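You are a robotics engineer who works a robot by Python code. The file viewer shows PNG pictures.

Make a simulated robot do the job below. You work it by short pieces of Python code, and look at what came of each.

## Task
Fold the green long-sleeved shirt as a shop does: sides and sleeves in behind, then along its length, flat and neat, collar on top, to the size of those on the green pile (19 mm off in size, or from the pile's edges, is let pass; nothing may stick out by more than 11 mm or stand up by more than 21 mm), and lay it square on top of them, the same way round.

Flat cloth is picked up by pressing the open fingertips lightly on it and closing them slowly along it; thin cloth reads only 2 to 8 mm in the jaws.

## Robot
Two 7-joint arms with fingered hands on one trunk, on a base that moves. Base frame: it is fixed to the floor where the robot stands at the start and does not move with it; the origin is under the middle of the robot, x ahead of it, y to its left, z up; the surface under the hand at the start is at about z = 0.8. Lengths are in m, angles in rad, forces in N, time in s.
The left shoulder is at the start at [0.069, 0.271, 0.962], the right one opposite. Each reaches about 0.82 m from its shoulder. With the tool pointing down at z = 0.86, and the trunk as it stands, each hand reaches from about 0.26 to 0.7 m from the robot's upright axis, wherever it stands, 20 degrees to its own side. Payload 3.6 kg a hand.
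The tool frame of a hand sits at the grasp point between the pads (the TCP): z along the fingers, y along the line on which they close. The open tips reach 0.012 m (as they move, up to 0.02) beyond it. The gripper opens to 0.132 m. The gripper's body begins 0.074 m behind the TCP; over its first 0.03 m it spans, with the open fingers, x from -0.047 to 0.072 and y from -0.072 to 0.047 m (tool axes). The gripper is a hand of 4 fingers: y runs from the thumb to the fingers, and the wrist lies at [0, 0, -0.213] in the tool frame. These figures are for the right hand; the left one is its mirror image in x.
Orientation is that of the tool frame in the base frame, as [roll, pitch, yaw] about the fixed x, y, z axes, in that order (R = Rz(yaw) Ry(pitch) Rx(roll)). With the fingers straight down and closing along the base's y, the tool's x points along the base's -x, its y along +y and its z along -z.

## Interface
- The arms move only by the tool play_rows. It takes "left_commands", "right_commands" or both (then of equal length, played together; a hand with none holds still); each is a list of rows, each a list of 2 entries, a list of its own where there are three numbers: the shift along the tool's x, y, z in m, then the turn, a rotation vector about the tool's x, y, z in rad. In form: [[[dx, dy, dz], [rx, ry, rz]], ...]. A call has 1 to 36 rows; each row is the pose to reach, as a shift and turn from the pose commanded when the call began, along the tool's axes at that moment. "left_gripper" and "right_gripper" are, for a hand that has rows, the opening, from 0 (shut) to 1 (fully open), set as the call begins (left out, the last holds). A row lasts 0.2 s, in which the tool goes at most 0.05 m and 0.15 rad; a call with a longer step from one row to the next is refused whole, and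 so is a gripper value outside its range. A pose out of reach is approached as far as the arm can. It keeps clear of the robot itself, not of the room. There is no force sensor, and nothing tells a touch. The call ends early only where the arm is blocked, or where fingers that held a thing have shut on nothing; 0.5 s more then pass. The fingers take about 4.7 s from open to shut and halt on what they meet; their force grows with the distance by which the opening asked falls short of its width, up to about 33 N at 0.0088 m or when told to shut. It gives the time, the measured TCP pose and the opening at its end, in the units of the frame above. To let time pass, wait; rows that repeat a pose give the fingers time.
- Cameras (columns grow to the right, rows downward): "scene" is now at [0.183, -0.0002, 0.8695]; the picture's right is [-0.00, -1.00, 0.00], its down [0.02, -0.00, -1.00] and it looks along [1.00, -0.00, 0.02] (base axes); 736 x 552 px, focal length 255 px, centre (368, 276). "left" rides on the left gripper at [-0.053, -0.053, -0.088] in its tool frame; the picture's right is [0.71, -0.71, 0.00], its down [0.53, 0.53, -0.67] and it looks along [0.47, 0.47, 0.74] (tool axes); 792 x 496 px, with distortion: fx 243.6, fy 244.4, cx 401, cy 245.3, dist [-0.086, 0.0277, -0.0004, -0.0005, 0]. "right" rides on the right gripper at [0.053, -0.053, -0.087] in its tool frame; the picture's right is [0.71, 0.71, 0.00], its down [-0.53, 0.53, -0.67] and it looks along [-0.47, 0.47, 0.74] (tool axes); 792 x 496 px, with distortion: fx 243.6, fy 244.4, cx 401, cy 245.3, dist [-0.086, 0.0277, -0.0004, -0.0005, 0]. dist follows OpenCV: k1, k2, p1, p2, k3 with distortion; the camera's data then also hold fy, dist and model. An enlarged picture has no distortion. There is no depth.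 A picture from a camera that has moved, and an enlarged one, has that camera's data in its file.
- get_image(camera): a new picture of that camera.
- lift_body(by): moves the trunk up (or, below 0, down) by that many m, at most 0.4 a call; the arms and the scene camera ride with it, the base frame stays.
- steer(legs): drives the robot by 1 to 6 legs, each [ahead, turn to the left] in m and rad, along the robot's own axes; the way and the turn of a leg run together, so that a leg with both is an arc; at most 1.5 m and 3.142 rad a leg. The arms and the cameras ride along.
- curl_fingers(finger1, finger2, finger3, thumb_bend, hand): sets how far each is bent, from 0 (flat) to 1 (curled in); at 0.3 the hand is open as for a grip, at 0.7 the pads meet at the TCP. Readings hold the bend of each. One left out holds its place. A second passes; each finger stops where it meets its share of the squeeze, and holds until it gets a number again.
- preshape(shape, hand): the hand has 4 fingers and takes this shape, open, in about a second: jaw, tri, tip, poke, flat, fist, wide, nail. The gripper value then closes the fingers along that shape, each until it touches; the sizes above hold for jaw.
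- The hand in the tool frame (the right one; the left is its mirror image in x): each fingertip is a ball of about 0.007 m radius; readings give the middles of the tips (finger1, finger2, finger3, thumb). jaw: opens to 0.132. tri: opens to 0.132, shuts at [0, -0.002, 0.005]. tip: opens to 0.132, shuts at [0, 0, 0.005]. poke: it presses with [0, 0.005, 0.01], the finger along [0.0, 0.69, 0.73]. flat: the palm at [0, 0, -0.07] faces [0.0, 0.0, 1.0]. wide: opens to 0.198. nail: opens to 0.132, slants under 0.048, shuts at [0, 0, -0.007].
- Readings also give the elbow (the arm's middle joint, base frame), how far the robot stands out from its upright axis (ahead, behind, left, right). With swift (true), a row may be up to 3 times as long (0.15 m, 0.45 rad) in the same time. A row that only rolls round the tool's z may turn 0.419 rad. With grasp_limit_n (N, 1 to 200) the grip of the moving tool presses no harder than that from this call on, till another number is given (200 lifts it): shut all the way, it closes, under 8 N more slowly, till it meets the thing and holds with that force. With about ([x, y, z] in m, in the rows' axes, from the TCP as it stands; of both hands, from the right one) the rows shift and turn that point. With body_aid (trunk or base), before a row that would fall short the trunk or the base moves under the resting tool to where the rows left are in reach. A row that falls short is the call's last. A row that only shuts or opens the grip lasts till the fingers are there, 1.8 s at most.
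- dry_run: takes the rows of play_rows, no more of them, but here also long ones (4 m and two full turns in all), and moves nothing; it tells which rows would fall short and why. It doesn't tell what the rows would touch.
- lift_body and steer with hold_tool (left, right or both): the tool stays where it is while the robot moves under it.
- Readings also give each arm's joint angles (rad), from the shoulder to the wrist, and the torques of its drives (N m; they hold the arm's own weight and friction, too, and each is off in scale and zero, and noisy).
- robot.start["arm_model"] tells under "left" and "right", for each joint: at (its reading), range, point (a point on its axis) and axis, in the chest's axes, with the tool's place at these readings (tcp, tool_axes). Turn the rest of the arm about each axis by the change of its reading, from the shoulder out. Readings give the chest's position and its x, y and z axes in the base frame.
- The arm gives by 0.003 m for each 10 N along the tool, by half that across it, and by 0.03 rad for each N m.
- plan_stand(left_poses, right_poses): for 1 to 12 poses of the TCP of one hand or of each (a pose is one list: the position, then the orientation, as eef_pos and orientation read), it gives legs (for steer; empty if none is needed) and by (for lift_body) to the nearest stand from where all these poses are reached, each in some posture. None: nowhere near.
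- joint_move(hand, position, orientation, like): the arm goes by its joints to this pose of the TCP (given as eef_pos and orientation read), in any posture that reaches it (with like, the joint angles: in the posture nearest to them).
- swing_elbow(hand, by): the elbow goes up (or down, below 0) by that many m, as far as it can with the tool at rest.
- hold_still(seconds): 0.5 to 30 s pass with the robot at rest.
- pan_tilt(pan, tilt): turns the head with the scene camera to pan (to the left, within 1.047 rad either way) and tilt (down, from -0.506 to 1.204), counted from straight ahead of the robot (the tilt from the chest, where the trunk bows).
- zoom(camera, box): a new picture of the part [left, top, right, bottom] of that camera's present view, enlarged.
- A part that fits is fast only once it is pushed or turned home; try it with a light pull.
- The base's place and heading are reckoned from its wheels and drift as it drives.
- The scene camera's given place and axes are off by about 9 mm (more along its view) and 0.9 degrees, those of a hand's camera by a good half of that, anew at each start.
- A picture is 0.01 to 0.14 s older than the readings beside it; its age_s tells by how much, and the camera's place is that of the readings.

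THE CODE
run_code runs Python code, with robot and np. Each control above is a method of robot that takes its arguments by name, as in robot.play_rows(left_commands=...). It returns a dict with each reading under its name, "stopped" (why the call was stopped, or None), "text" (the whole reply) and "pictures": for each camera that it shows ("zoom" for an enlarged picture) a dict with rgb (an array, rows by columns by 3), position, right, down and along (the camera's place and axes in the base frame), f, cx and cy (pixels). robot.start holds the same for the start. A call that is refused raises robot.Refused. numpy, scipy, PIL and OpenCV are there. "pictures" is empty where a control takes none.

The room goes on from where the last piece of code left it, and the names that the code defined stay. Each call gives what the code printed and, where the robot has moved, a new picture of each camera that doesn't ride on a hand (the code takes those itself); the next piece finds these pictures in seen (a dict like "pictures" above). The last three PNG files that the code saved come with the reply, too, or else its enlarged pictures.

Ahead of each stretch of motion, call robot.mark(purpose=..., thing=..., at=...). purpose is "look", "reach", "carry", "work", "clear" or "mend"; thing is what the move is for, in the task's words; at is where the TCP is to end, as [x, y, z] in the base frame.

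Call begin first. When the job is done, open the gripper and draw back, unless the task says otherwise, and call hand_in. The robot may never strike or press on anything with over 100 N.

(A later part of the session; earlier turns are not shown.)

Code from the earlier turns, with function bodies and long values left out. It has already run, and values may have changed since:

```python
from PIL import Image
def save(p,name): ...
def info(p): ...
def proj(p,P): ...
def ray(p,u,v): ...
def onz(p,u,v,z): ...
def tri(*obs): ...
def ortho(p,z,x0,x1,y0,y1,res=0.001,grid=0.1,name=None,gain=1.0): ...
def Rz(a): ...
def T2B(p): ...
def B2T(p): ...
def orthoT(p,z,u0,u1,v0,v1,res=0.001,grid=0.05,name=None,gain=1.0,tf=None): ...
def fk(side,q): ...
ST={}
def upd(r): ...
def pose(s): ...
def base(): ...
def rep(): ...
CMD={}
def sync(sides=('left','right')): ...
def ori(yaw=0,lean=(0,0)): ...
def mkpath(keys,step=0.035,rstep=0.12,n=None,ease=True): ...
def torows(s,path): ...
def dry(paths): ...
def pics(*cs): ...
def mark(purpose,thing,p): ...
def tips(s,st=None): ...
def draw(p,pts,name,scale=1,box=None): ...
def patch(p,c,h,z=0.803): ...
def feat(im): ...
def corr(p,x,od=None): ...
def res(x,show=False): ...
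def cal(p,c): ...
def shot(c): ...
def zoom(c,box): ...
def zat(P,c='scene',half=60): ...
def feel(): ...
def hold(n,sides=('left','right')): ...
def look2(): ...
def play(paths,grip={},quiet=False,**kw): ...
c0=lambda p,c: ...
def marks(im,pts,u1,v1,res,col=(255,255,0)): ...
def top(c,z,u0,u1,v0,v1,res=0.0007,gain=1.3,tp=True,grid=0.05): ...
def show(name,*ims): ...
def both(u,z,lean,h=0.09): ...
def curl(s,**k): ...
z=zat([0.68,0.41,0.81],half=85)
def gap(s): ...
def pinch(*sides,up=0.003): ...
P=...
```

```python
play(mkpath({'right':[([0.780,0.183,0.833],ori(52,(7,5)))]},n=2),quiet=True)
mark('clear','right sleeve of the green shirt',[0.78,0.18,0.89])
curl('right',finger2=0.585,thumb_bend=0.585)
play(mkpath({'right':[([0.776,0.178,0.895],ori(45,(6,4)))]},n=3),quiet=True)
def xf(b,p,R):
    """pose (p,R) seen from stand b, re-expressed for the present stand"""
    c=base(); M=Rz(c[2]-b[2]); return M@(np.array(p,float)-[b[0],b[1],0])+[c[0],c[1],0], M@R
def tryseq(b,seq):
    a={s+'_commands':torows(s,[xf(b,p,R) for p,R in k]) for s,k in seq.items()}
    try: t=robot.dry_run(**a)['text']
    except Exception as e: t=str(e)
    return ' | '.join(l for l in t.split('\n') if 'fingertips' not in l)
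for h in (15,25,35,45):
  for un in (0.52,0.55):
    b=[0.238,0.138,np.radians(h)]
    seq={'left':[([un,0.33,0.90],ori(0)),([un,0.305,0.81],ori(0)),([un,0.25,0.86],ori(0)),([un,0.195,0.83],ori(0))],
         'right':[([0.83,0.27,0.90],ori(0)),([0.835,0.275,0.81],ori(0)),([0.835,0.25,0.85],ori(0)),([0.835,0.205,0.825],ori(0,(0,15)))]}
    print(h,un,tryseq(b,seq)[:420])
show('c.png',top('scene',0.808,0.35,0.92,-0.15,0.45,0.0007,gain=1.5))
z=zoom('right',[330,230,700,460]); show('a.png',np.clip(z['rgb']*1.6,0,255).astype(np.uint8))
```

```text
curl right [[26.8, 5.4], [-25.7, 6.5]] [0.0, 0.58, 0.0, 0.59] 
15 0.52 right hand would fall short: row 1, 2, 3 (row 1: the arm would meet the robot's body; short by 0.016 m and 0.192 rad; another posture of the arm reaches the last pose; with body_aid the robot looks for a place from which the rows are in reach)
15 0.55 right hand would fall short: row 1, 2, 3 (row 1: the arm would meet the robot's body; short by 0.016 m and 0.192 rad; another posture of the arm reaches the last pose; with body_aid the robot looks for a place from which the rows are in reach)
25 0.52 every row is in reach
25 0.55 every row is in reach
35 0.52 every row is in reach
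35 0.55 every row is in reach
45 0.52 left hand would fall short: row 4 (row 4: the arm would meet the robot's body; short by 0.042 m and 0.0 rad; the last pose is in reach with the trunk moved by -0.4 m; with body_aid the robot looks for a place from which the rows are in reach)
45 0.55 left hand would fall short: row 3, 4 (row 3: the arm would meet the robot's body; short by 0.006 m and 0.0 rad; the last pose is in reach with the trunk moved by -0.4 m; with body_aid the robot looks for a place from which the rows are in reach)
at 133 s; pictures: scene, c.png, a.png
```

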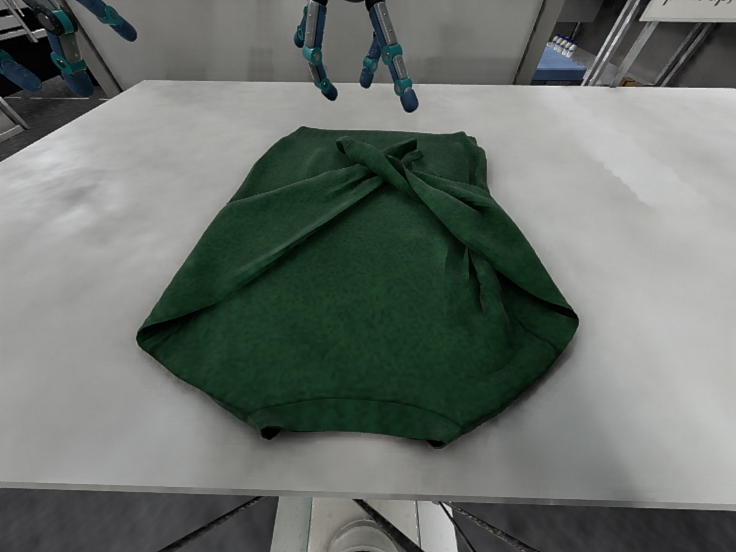

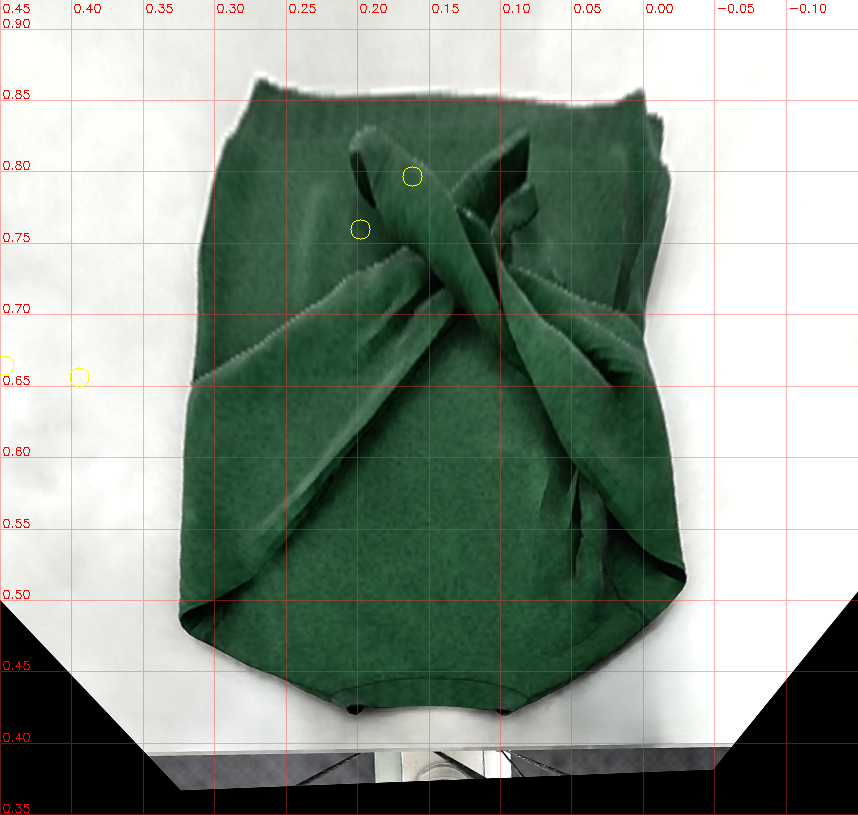

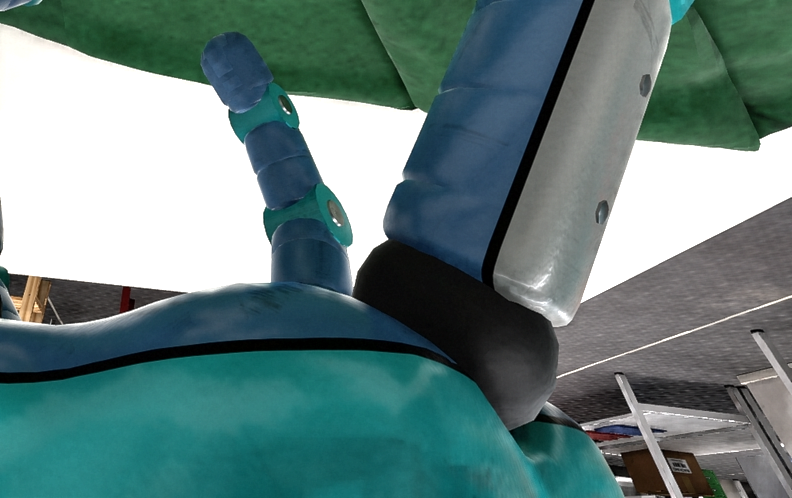

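```python
mark('reach','left side of the green shirt',[0.83,0.275,0.85])
r=upd(robot.steer(legs=[[0.0,float(np.radians(29)-base()[2])]],hold_tool='both')); print([l for l in r['text'].split('\n') if ':' not in l[:32]]); sync(); rep()
P=mkpath({'left':[([0.56,0.335,0.90],ori(0)),([0.535,0.315,0.865],ori(0))],'right':[([0.815,0.255,0.885],ori(8)),([0.83,0.28,0.855],ori(0))]},step=0.035)
r=dry(P)
if 'every row' in r['text']: play(P)
show('c.png',top('scene',0.808,0.35,0.92,-0.15,0.45,0.0007,gain=1.5))
show('b.png',top('left',0.81,0.42,0.66,0.18,0.42,0.0004,gain=1.6),top('right',0.805,0.68,0.92,0.16,0.40,0.0004,gain=1.6))
show('a.png',shot('left'),shot('right'))
```

```text
[]
t 137.1 stopped None base [0.2501 0.1138 0.5144] chest z 1.1461
  left [0.6557 0.4241 0.9292] z [ 0. -0. -1.] y [ 0.16  0.99 -0.  ] w 0.0881 q [1.618, 0.548, -1.475, 1.365, -1.443, 1.4, -1.124]
  right [0.7752 0.1827 0.8942] z [ 0.1   0.07 -0.99] y [-0.71  0.7  -0.02] w 0.0881 q [1.314, 0.899, -1.278, 1.749, 1.382, -1.398, -0.73]
DRY 9 every row is in reach
left fingertips at the last pose, as now bent (base frame): [[0.547, 0.448, 0.877], [0.445, 0.452, 0.86], [0.356, 0.404, 0.876], [0.457, 0.401, 0.86]]
right fingertips at the last pose, as now bent (base frame): [[0.651, 0.436, 0.866], [0.741, 0.484, 0.85], [0.843, 0.48, 0.867], [0.752, 0.433, 0.849]]
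t 139.2 stopped None base [0.2501 0.1138 0.5144] chest z 1.1461
  left [0.5346 0.315  0.8649] z [ 0.  0. -1.] y [0. 1. 0.] w 0.0881 q [1.56, 0.513, -1.569, 1.916, -1.655, 1.281, -0.365]
  right [0.83   0.2801 0.855 ] z [-0. -0. -1.] y [ 0.  1. -0.] w 0.0881 q [1.381, 0.419, -1.253, 0.876, 1.445, -1.456, -0.346]
Traceback (most recent call last):
  File "code41", line 8, in <module>
    show('b.png',top('left',0.81,0.42,0.66,0.18,0.42,0.0004,gain=1.6),top('right',0.805,0.68,0.92,0.16,0.40,0.0004,gain=1.6))
    ~~~~^^^^^^^^^^^^^^^^^^^^^^^^^^^^^^^^^^^^^^^^^^^^^^^^^^^^^^^^^^^^^^^^^^^^^^^^^^^^^^^^^^^^^^^^^^^^^^^^^^^^^^^^^^^^^^^^^^^^^
  File "code19", line 18, in show
    def show(name,*ims): Image.fromarray(np.hstack([i['rgb'] if isinstance(i,dict) else i for i in ims])).save(name)
                                         ~~~~~~~~~^^^^^^^^^^^^^^^^^^^^^^^^^^^^^^^^^^^^^^^^^^^^^^^^^^^^^^
ValueError: all the input array dimensions except for the concatenation axis must match exactly, but along dimension 0, the array at index 0 has size 601 and the array at index 1 has size 600
at 139 s; pictures: scene, c.png
```

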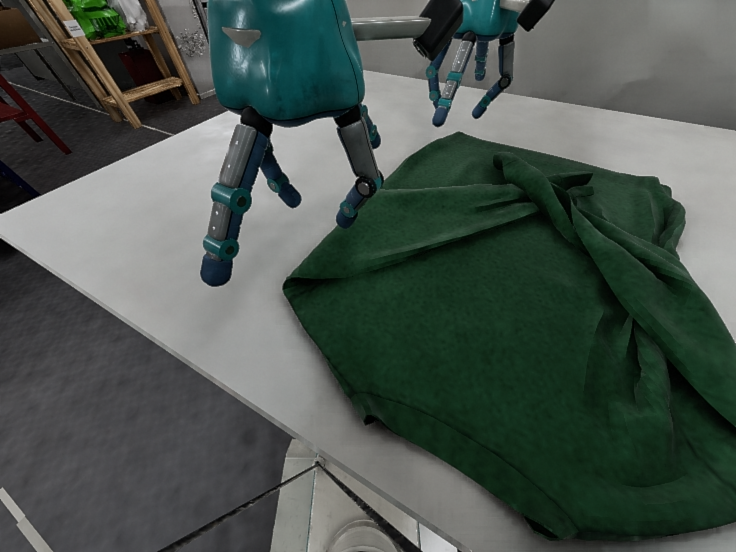

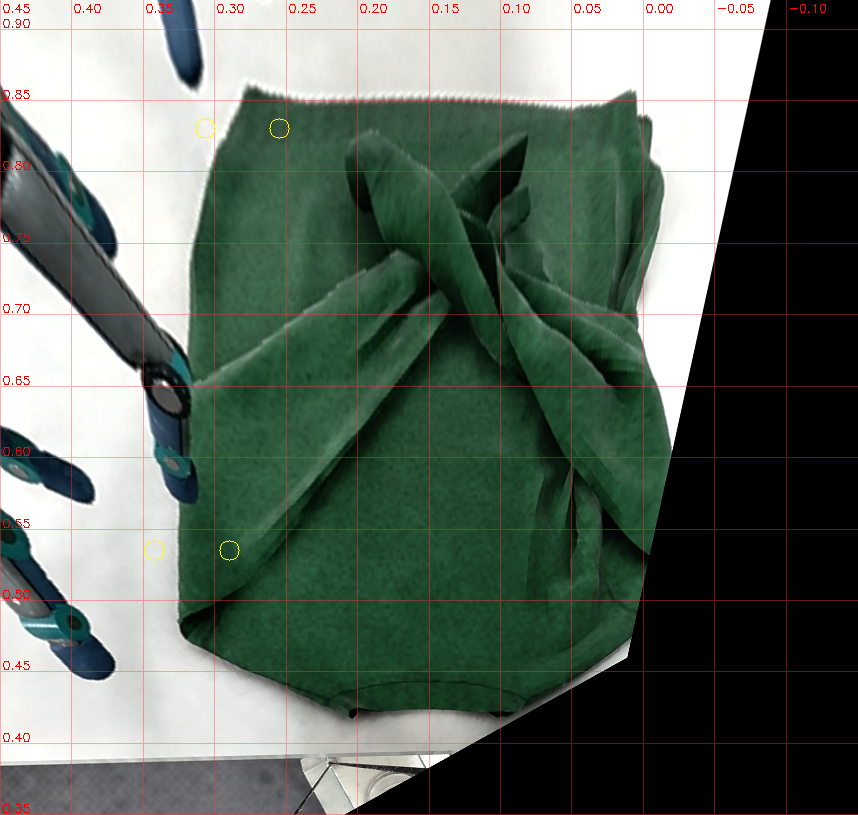

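```python
def show(name,*ims):
    ims=[i['rgb'] if isinstance(i,dict) else i for i in ims]; H=max(i.shape[0] for i in ims)
    Image.fromarray(np.hstack([np.pad(i,((0,H-i.shape[0]),(0,0),(0,0))) for i in ims])).save(name)
def br(p,g=1.6): return np.clip(p['rgb']*g,0,255).astype(np.uint8)
show('b.png',top('left',0.81,0.42,0.66,0.18,0.42,0.0004,gain=1.6),top('right',0.805,0.68,0.92,0.16,0.40,0.0004,gain=1.6))
show('a.png',br(shot('left')),br(shot('right')))
show('c.png',br(zat([0.83,0.28,0.81],half=55)),br(zat([0.82,0.28,0.81],'right',half=110)))
```

```text
at 139 s; pictures: b.png, a.png, c.png
```

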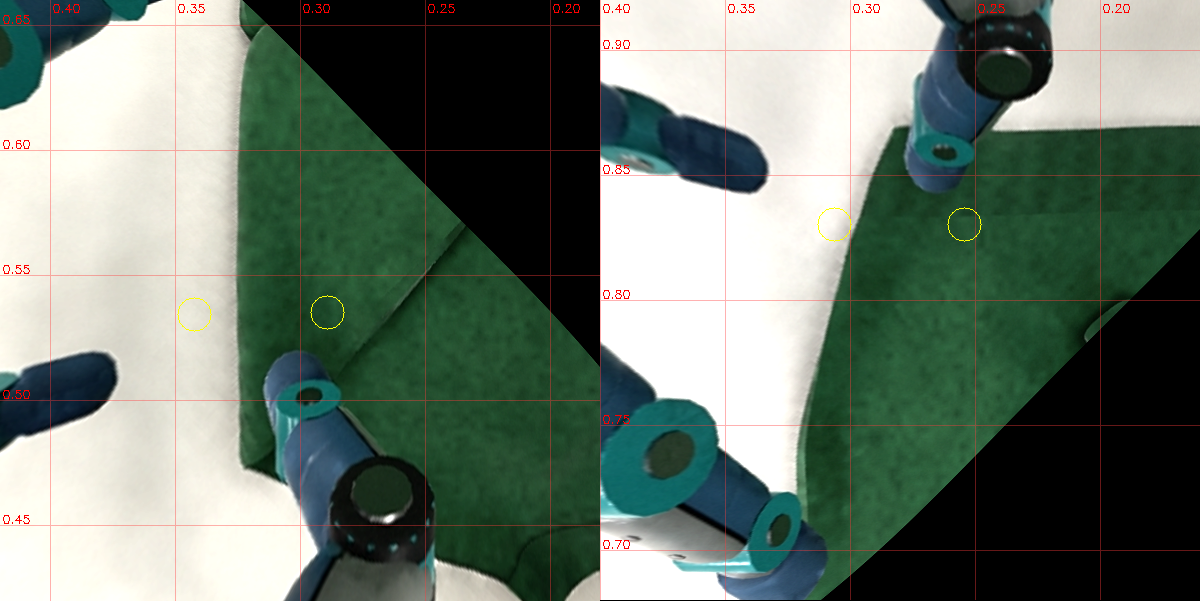

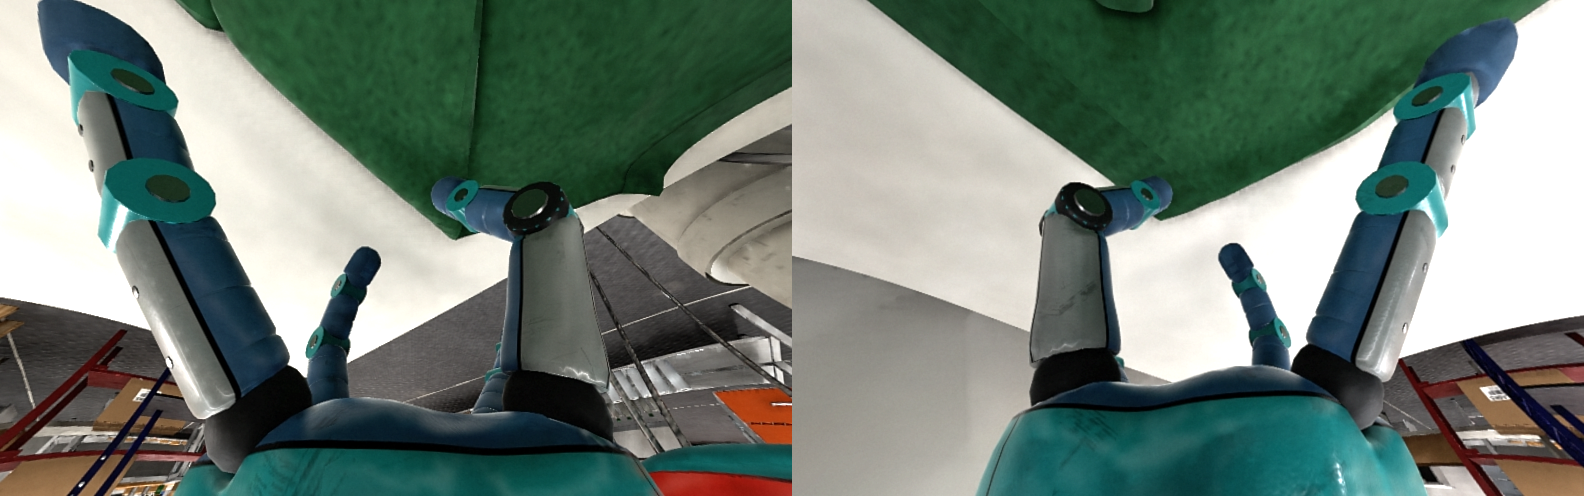

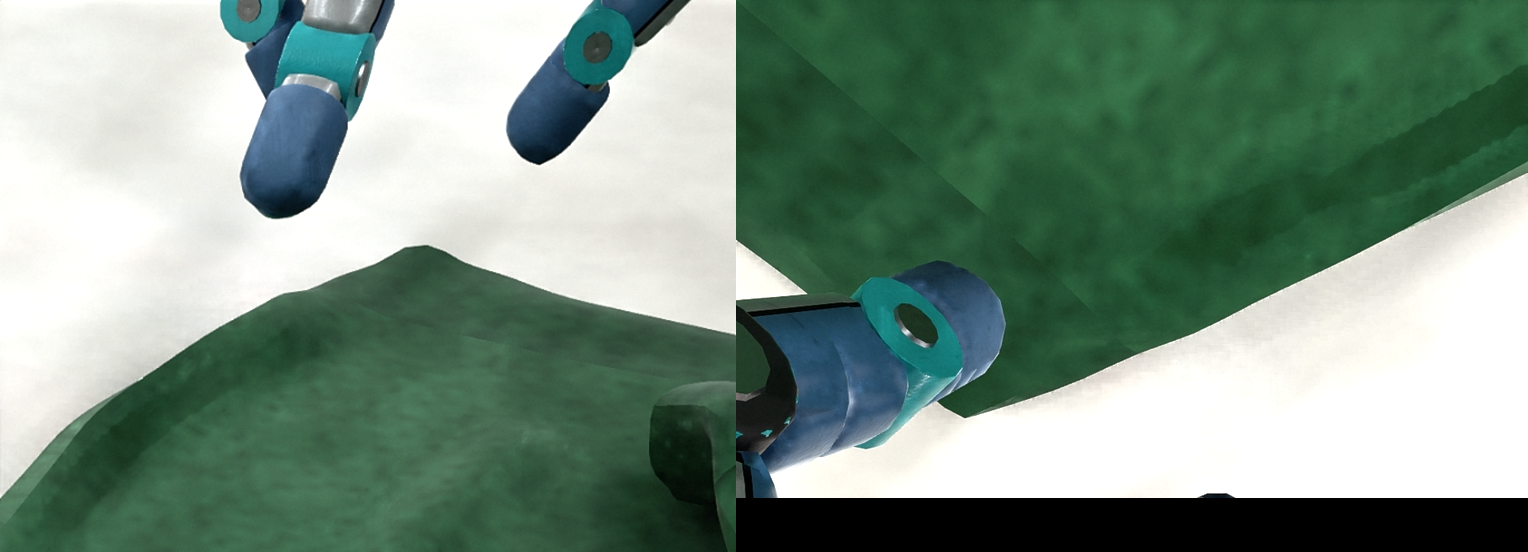

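```python
curl('left',finger2=0.545,thumb_bend=0.69); curl('right',finger2=0.555,thumb_bend=0.69)
P=mkpath({'left':[([0.528,0.304,0.813],ori(0))],'right':[([0.828,0.282,0.810],ori(0))]},n=4); play(P,quiet=True); feel()
show('b.png',br(shot('left')),br(shot('right')))
for s in('left','right'): curl(s,finger2=0.8)
print(gap('left'),gap('right')); feel()
show('a.png',br(shot('left')),br(shot('right')))
```

```text
curl left [[32.5, 5.0], [-8.7, 5.1]] [0.01, 0.54, 0.02, 0.68] 
 curl right [[31.3, 4.5], [-7.5, 5.1]] [0.0, 0.55, 0.0, 0.69] 
  left cmd [0.528 0.304 0.813] err [ 0.4 -1.1  2.1] tips [[32.5, 5.0], [-6.2, 4.8]] w 0.0845 tq [10.93, 2.6, 3.61, 0.17]
  right cmd [0.828 0.282 0.81 ] err [ 0.3 -0.4  1.8] tips [[31.3, 4.5], [-6.7, 4.1]] w 0.0848 tq [18.74, 3.16, 2.3, -0.17]
 curl left [[3.8, 0.2], [-9.3, 4.5]] [0.01, 0.74, 0.02, 0.68] 
 curl right [[1.7, -0.4], [-9.7, 6.4]] [0.0, 0.75, 0.0, 0.69] 
0.013793476719087178 0.013304510513355988
  left cmd [0.528 0.304 0.813] err [ 0.4 -0.4  3. ] tips [[3.8, 0.2], [-9.3, 4.5]] w 0.0848 tq [10.26, 2.18, 3.83, 0.53]
  right cmd [0.828 0.282 0.81 ] err [-0.2  0.6  2.9] tips [[1.7, -0.4], [-9.7, 6.4]] w 0.0851 tq [17.73, 3.47, 1.77, -0.34]
at 145 s; pictures: scene, b.png, a.png
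```

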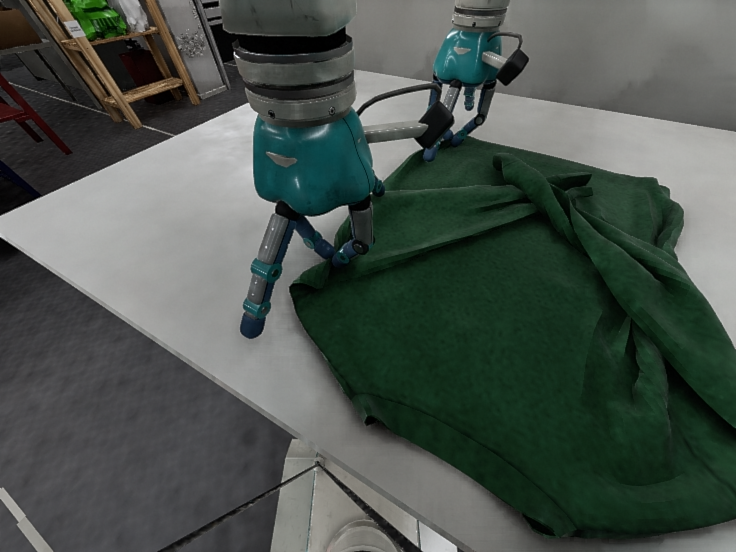

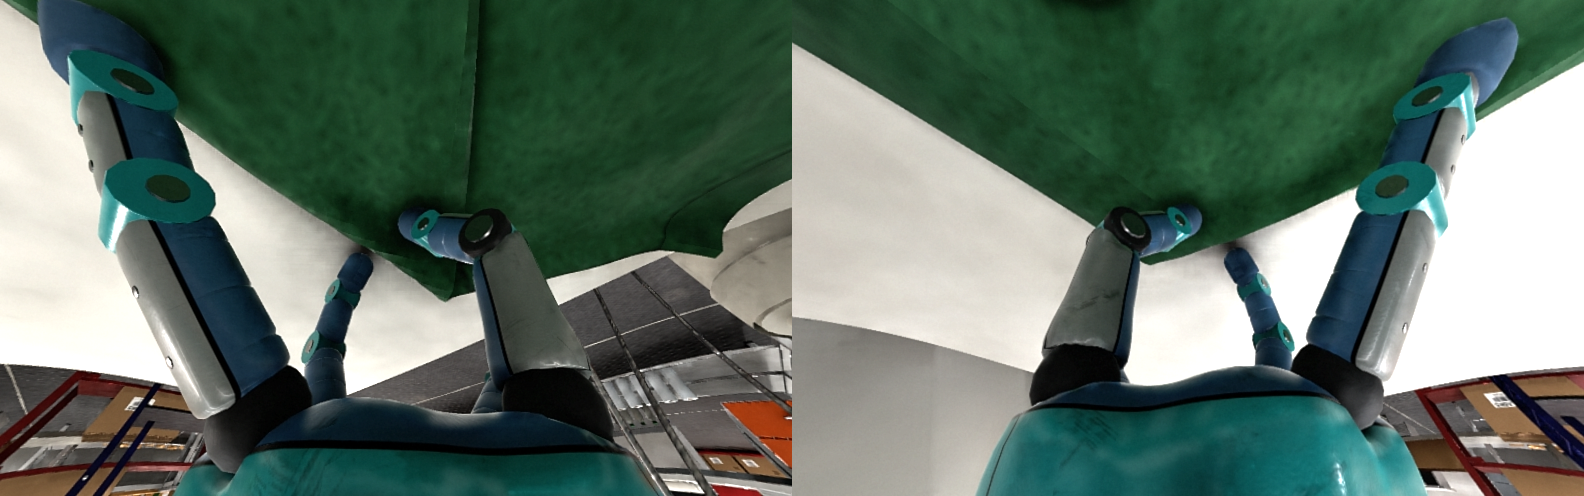

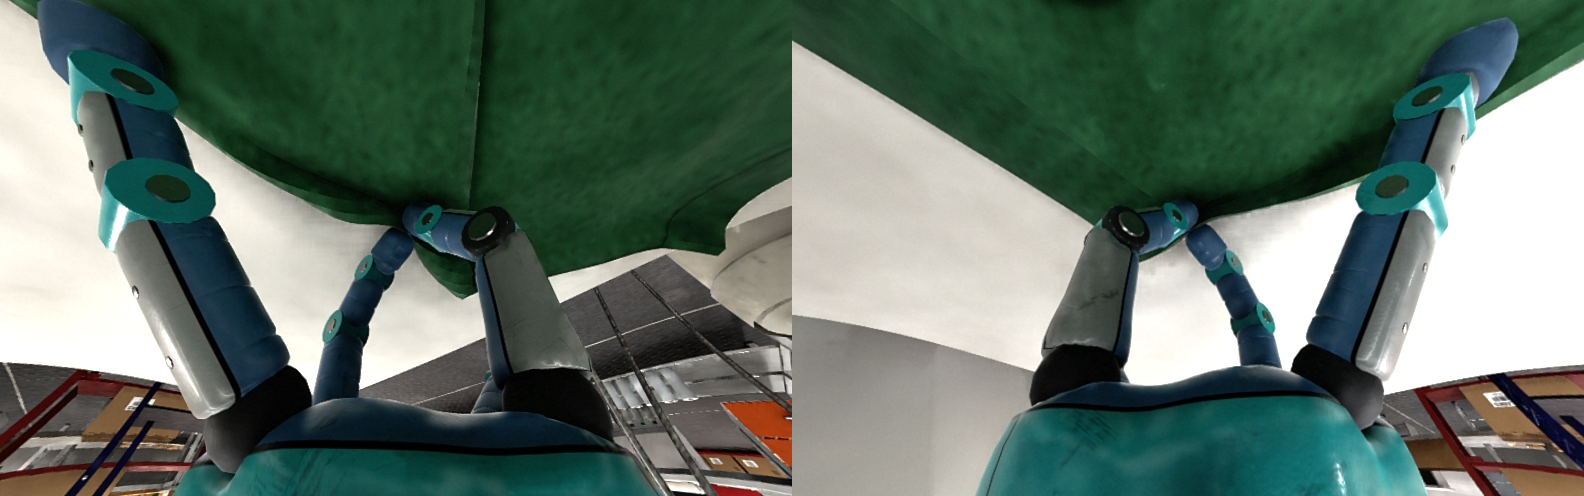

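```python
mark('work','left side of the green shirt',[0.828,0.222,0.835])
P=mkpath({'left':[([0.527,0.298,0.838],ori(0))],'right':[([0.829,0.277,0.831],ori(0,(0,8)))]},n=3); play(P,quiet=True)
show('a.png',br(shot('left')),br(shot('right')))
show('b.png',br(zat(pose('left')[0],half=70)),br(zat(pose('right')[0],half=45)))
```

```text
at 146 s; pictures: scene, a.png, b.png
```

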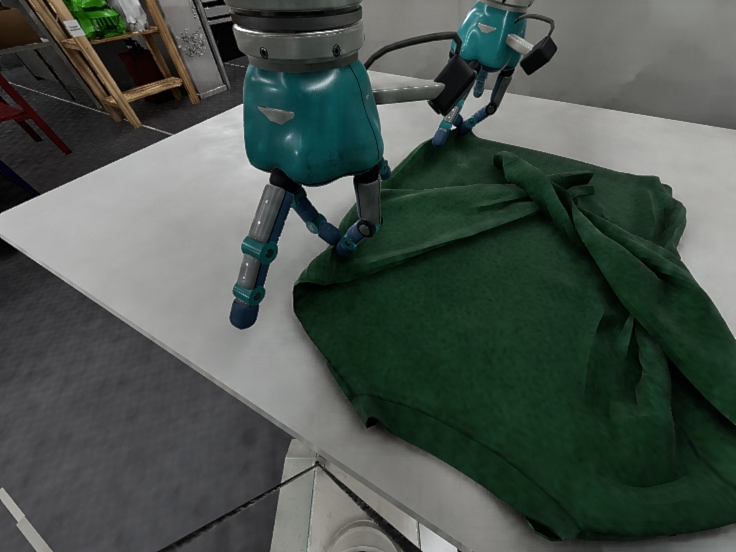

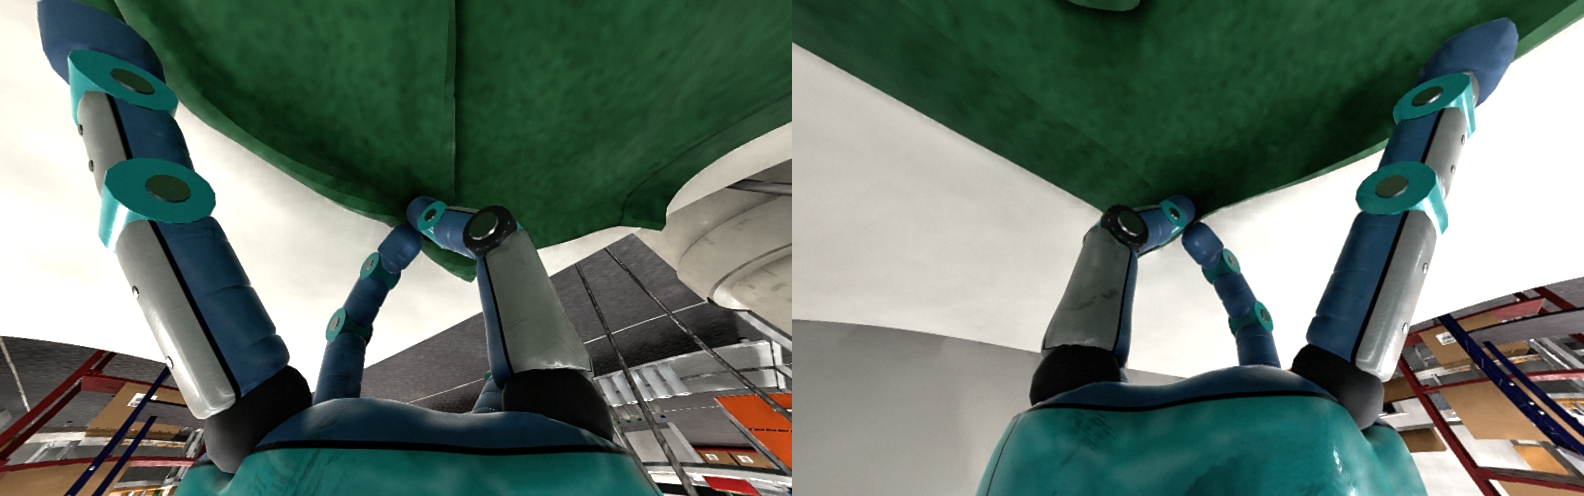

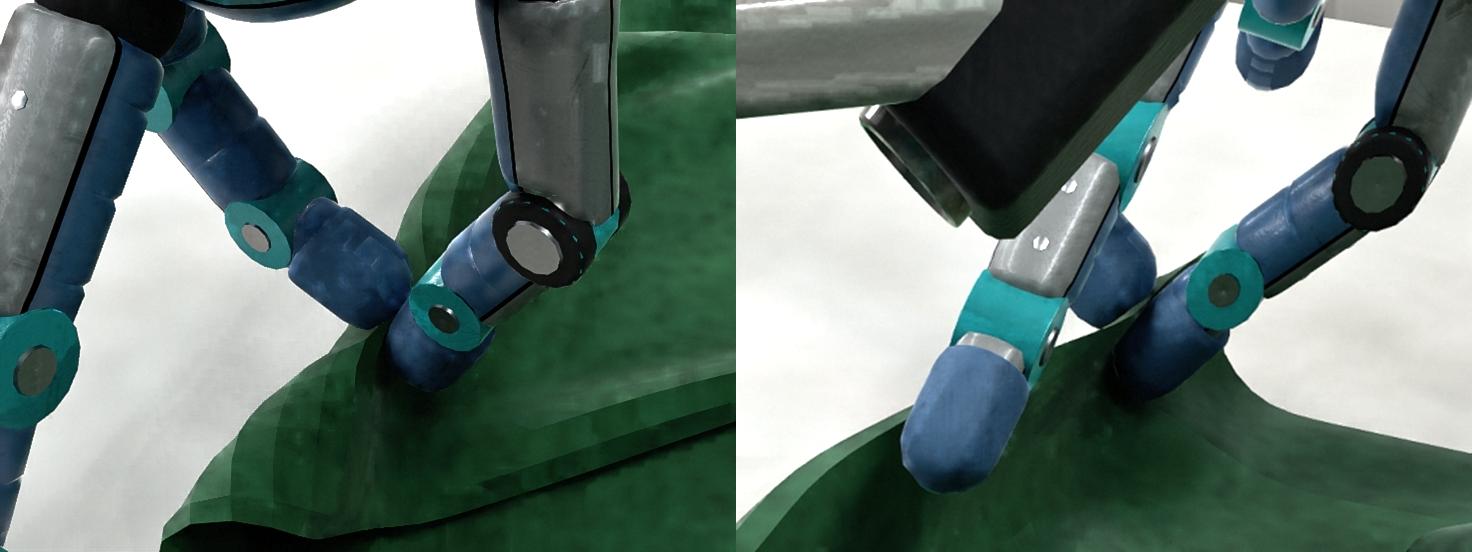

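```python
P=mkpath({'left':[([0.526,0.275,0.868],ori(0)),([0.526,0.235,0.872],ori(0,(0,3))),([0.526,0.193,0.845],ori(0,(0,6)))],'right':[([0.830,0.262,0.848],ori(0,(0,18))),([0.830,0.24,0.851],ori(0,(0,28))),([0.830,0.214,0.838],ori(0,(0,36)))]},step=0.014)
r=dry(P)
if 'every row' in r['text']: play(P)
print(gap('left'),gap('right'))
show('a.png',br(shot('left')),br(shot('right')))
show('b.png',top('left',0.81,0.40,0.90,0.1,0.40,0.0007,gain=1.6),top('right',0.81,0.40,0.90,0.1,0.40,0.0007,gain=1.6),top('scene',0.81,0.40,0.90,0.0,0.40,0.0007,gain=1.6))
```

```text
DRY 11 every row is in reach
left fingertips at the last pose, as now bent (base frame): [[0.566, 0.326, 0.857], [0.47, 0.303, 0.848], [0.375, 0.282, 0.856], [0.472, 0.294, 0.837]]
right fingertips at the last pose, as now bent (base frame): [[0.667, 0.366, 0.847], [0.762, 0.391, 0.84], [0.859, 0.409, 0.848], [0.762, 0.388, 0.825]]
t 149.1 stopped None base [0.2501 0.1138 0.5144] chest z 1.1451
  left [0.5262 0.1928 0.8455] z [ 0.    0.1  -0.99] y [-0.    0.99  0.1 ] w 0.0855 q [1.637, 0.089, -1.585, 1.717, -1.667, 1.367, -0.12]
  right [0.8304 0.214  0.8385] z [ 0.    0.59 -0.81] y [0.   0.81 0.59] w 0.0855 q [0.942, 0.916, -1.023, 1.525, 1.504, -0.867, -0.419]
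0.014120198298890847 0.014985659811966907
at 150 s; pictures: scene, a.png, b.png
```

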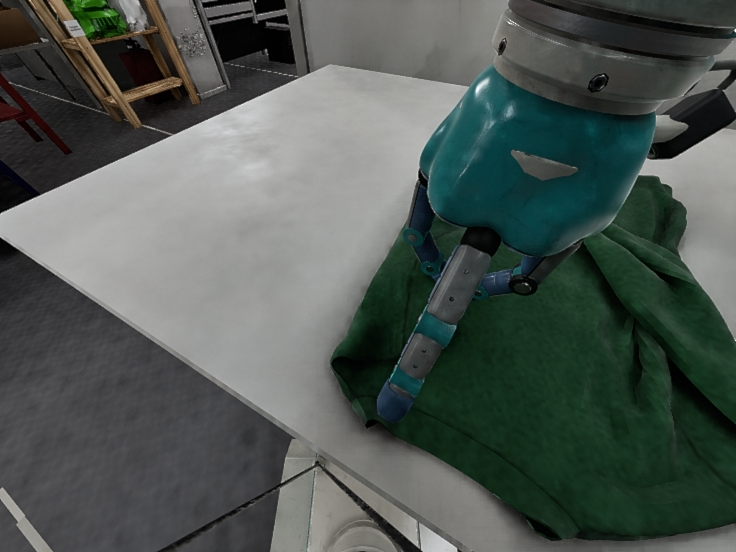

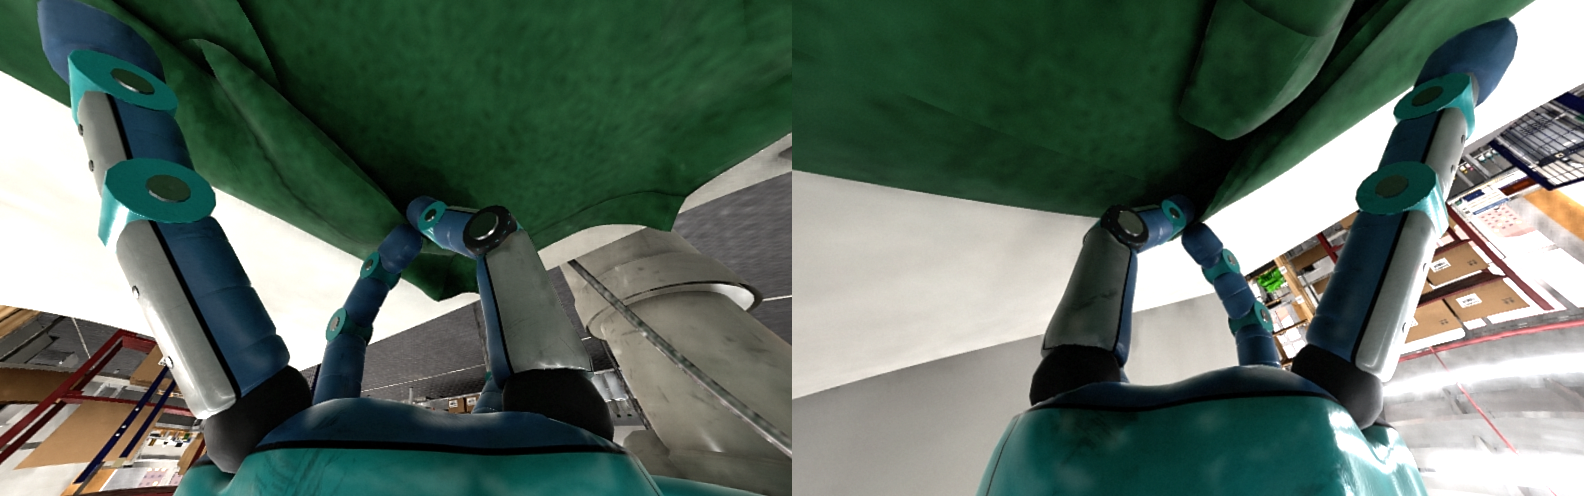

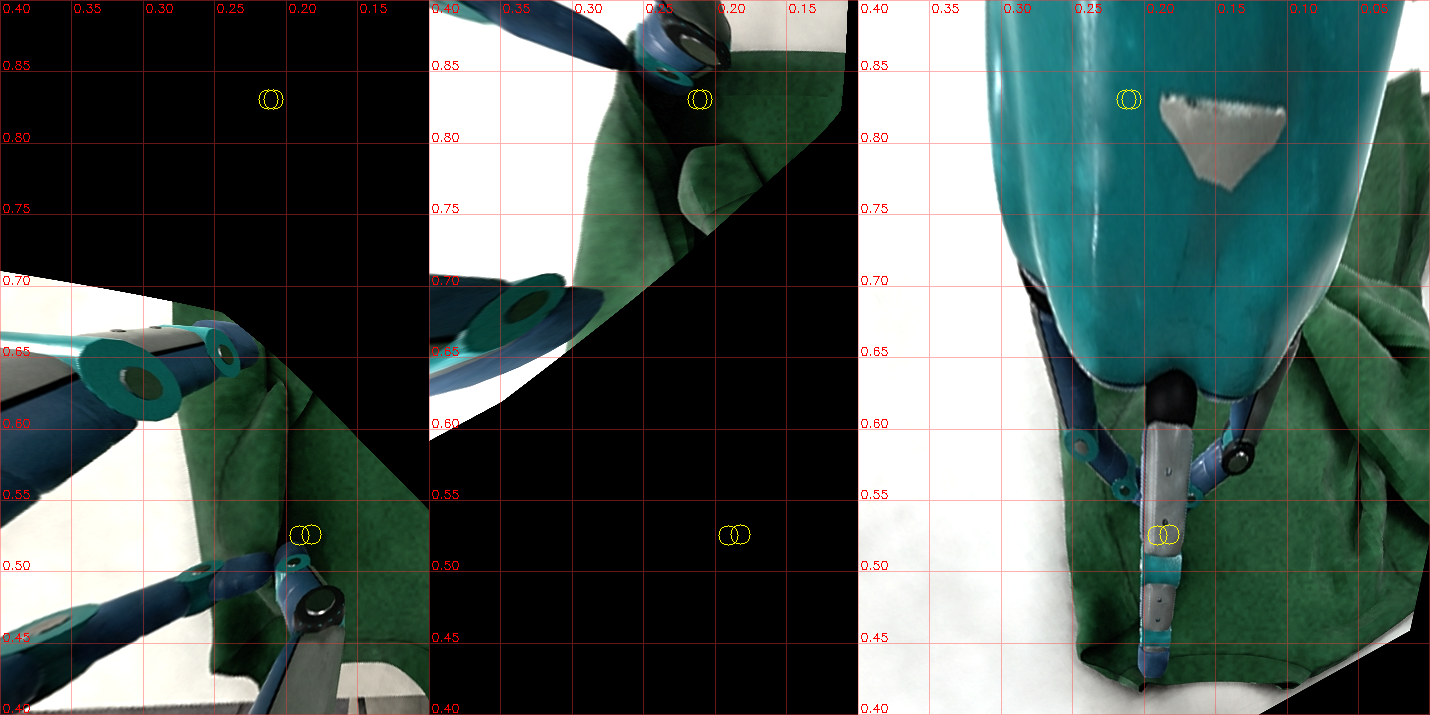

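```python
P=mkpath({'left':[([0.522,0.172,0.836],ori(0,(0,6)))],'right':[([0.833,0.198,0.832],ori(0,(0,36)))]},n=3)
r=dry(P)
if 'every row' in r['text']: play(P)
print(gap('left'),gap('right'))
show('a.png',br(shot('left')),br(shot('right')))
show('b.png',top('left',0.812,0.40,0.90,0.1,0.40,0.0007,gain=1.6),top('right',0.812,0.40,0.90,0.1,0.40,0.0007,gain=1.6),top('scene',0.812,0.40,0.90,0.0,0.40,0.0007,gain=1.6))
```

```text
DRY 3 every row is in reach
left fingertips at the last pose, as now bent (base frame): [[0.566, 0.305, 0.848], [0.471, 0.282, 0.839], [0.375, 0.261, 0.847], [0.473, 0.273, 0.828]]
right fingertips at the last pose, as now bent (base frame): [[0.674, 0.351, 0.841], [0.768, 0.376, 0.834], [0.866, 0.394, 0.842], [0.769, 0.373, 0.819]]
t 151.9 stopped None base [0.2501 0.1138 0.5144] chest z 1.1451
  left [0.5219 0.1712 0.8359] z [ 0.    0.1  -0.99] y [-0.    0.99  0.1 ] w 0.0855 q [1.632, 0.019, -1.592, 1.672, -1.676, 1.363, -0.096]
  right [0.8333 0.198  0.8324] z [ 0.    0.59 -0.81] y [0.   0.81 0.59] w 0.0855 q [0.911, 0.948, -1.012, 1.536, 1.524, -0.857, -0.456]
0.014120198298890847 0.014985659811966907
at 152 s; pictures: scene, a.png, b.png
```

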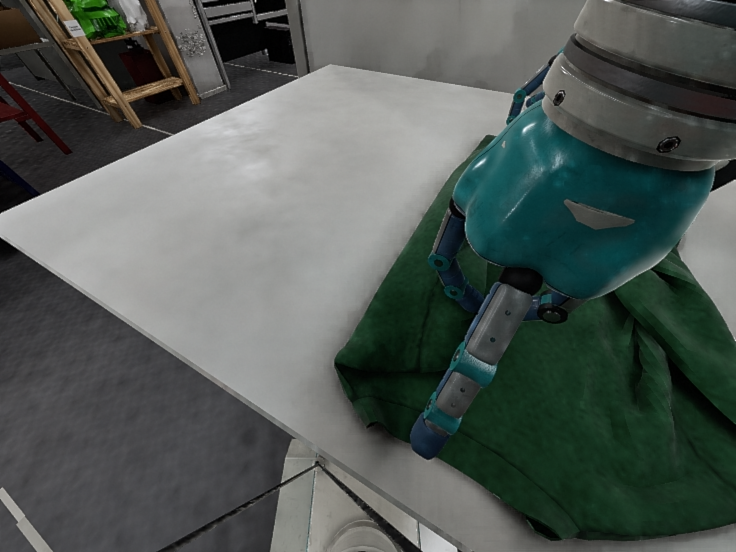

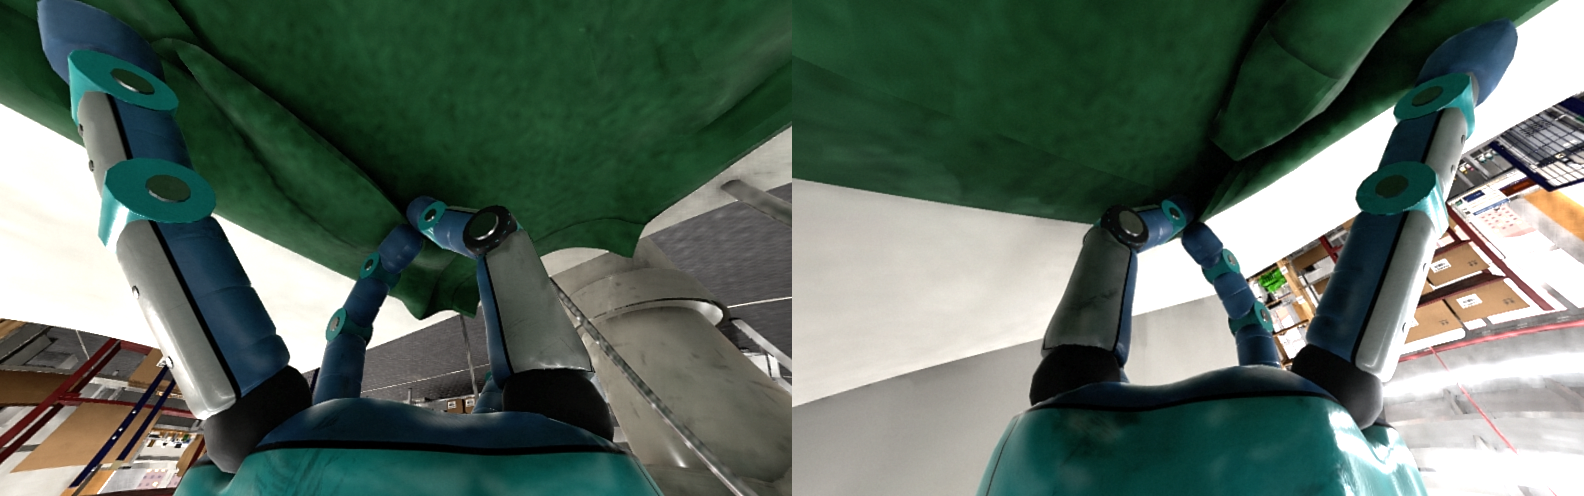

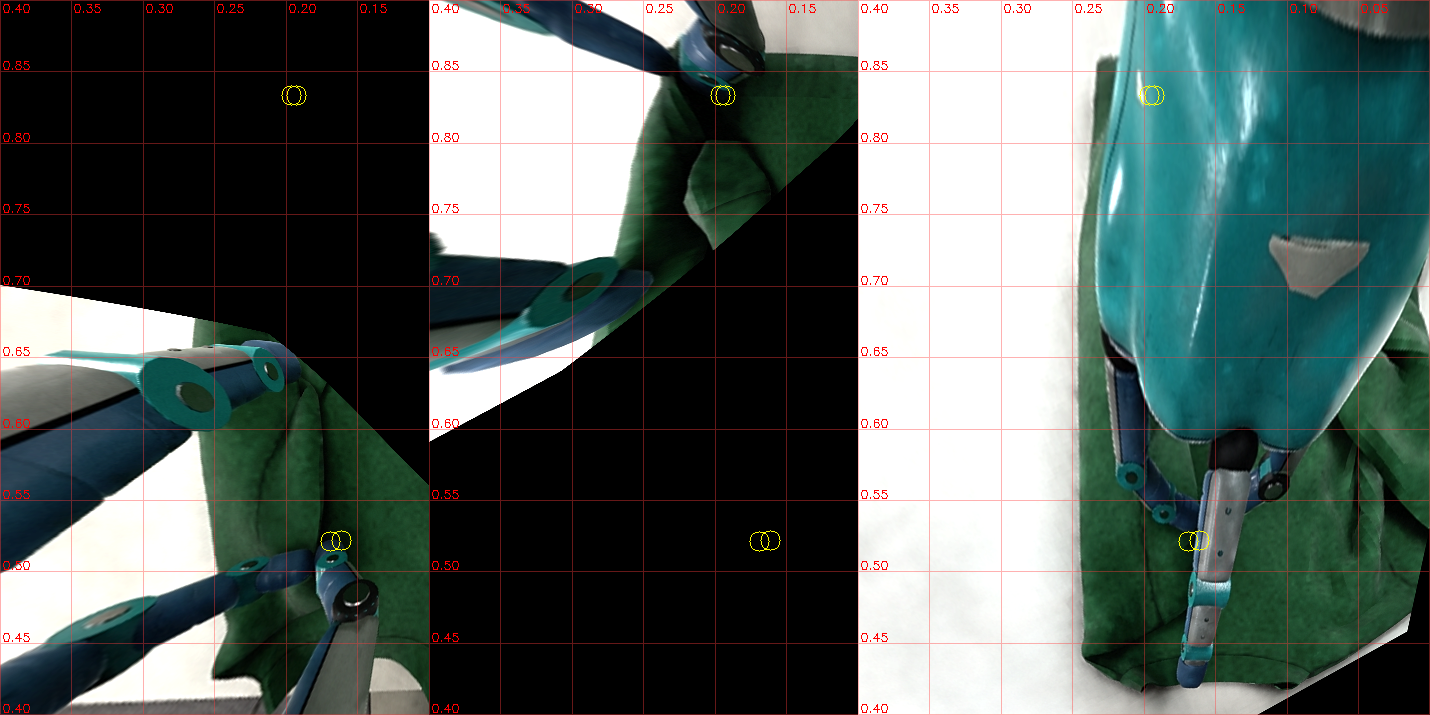

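```python
mark('clear','left side of the green shirt',[0.78,0.10,0.93])
curl('left',finger2=0.67,thumb_bend=0.61); curl('right',finger2=0.65,thumb_bend=0.64)
P=mkpath({'left':[([0.523,0.163,0.86],ori(0,(0,5))),([0.60,0.27,0.96],ori(0))],'right':[([0.831,0.18,0.855],ori(0,(0,33))),([0.72,0.0,0.96],ori(0))]},step=0.035)
r=dry(P)
if 'every row' in r['text']: play(P)
show('b.png',top('scene',0.812,0.38,0.90,-0.08,0.35,0.0007,gain=1.6),top('right',0.812,0.38,0.90,-0.08,0.35,0.0007,gain=1.6))
show('a.png',br(shot('left')),br(shot('right')))
```

```text
curl left [[12.2, 5.3], [-21.8, 5.8]] [0.01, 0.67, 0.02, 0.61] 
 curl right [[14.0, 4.7], [-16.5, 5.7]] [0.0, 0.66, 0.0, 0.64] 
DRY 10 every row is in reach
left fingertips at the last pose, as now bent (base frame): [[0.62, 0.419, 0.972], [0.522, 0.409, 0.955], [0.429, 0.375, 0.971], [0.53, 0.375, 0.954]]
right fingertips at the last pose, as now bent (base frame): [[0.606, 0.139, 0.971], [0.698, 0.174, 0.955], [0.798, 0.183, 0.972], [0.705, 0.144, 0.955]]
t 156.6 stopped None base [0.2501 0.1138 0.5144] chest z 1.1456
  left [0.6005 0.2694 0.96  ] z [ 0. -0. -1.] y [ 0.  1. -0.] w 0.0871 q [1.693, 0.361, -1.361, 1.618, -1.471, 1.478, -0.496]
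  right [ 0.7195 -0.0006  0.9602] z [-0. -0. -1.] y [ 0.  1. -0.] w 0.0861 q [1.126, 1.475, -1.018, 2.241, 1.655, -1.511, -0.031]
at 157 s; pictures: scene, b.png, a.png
```

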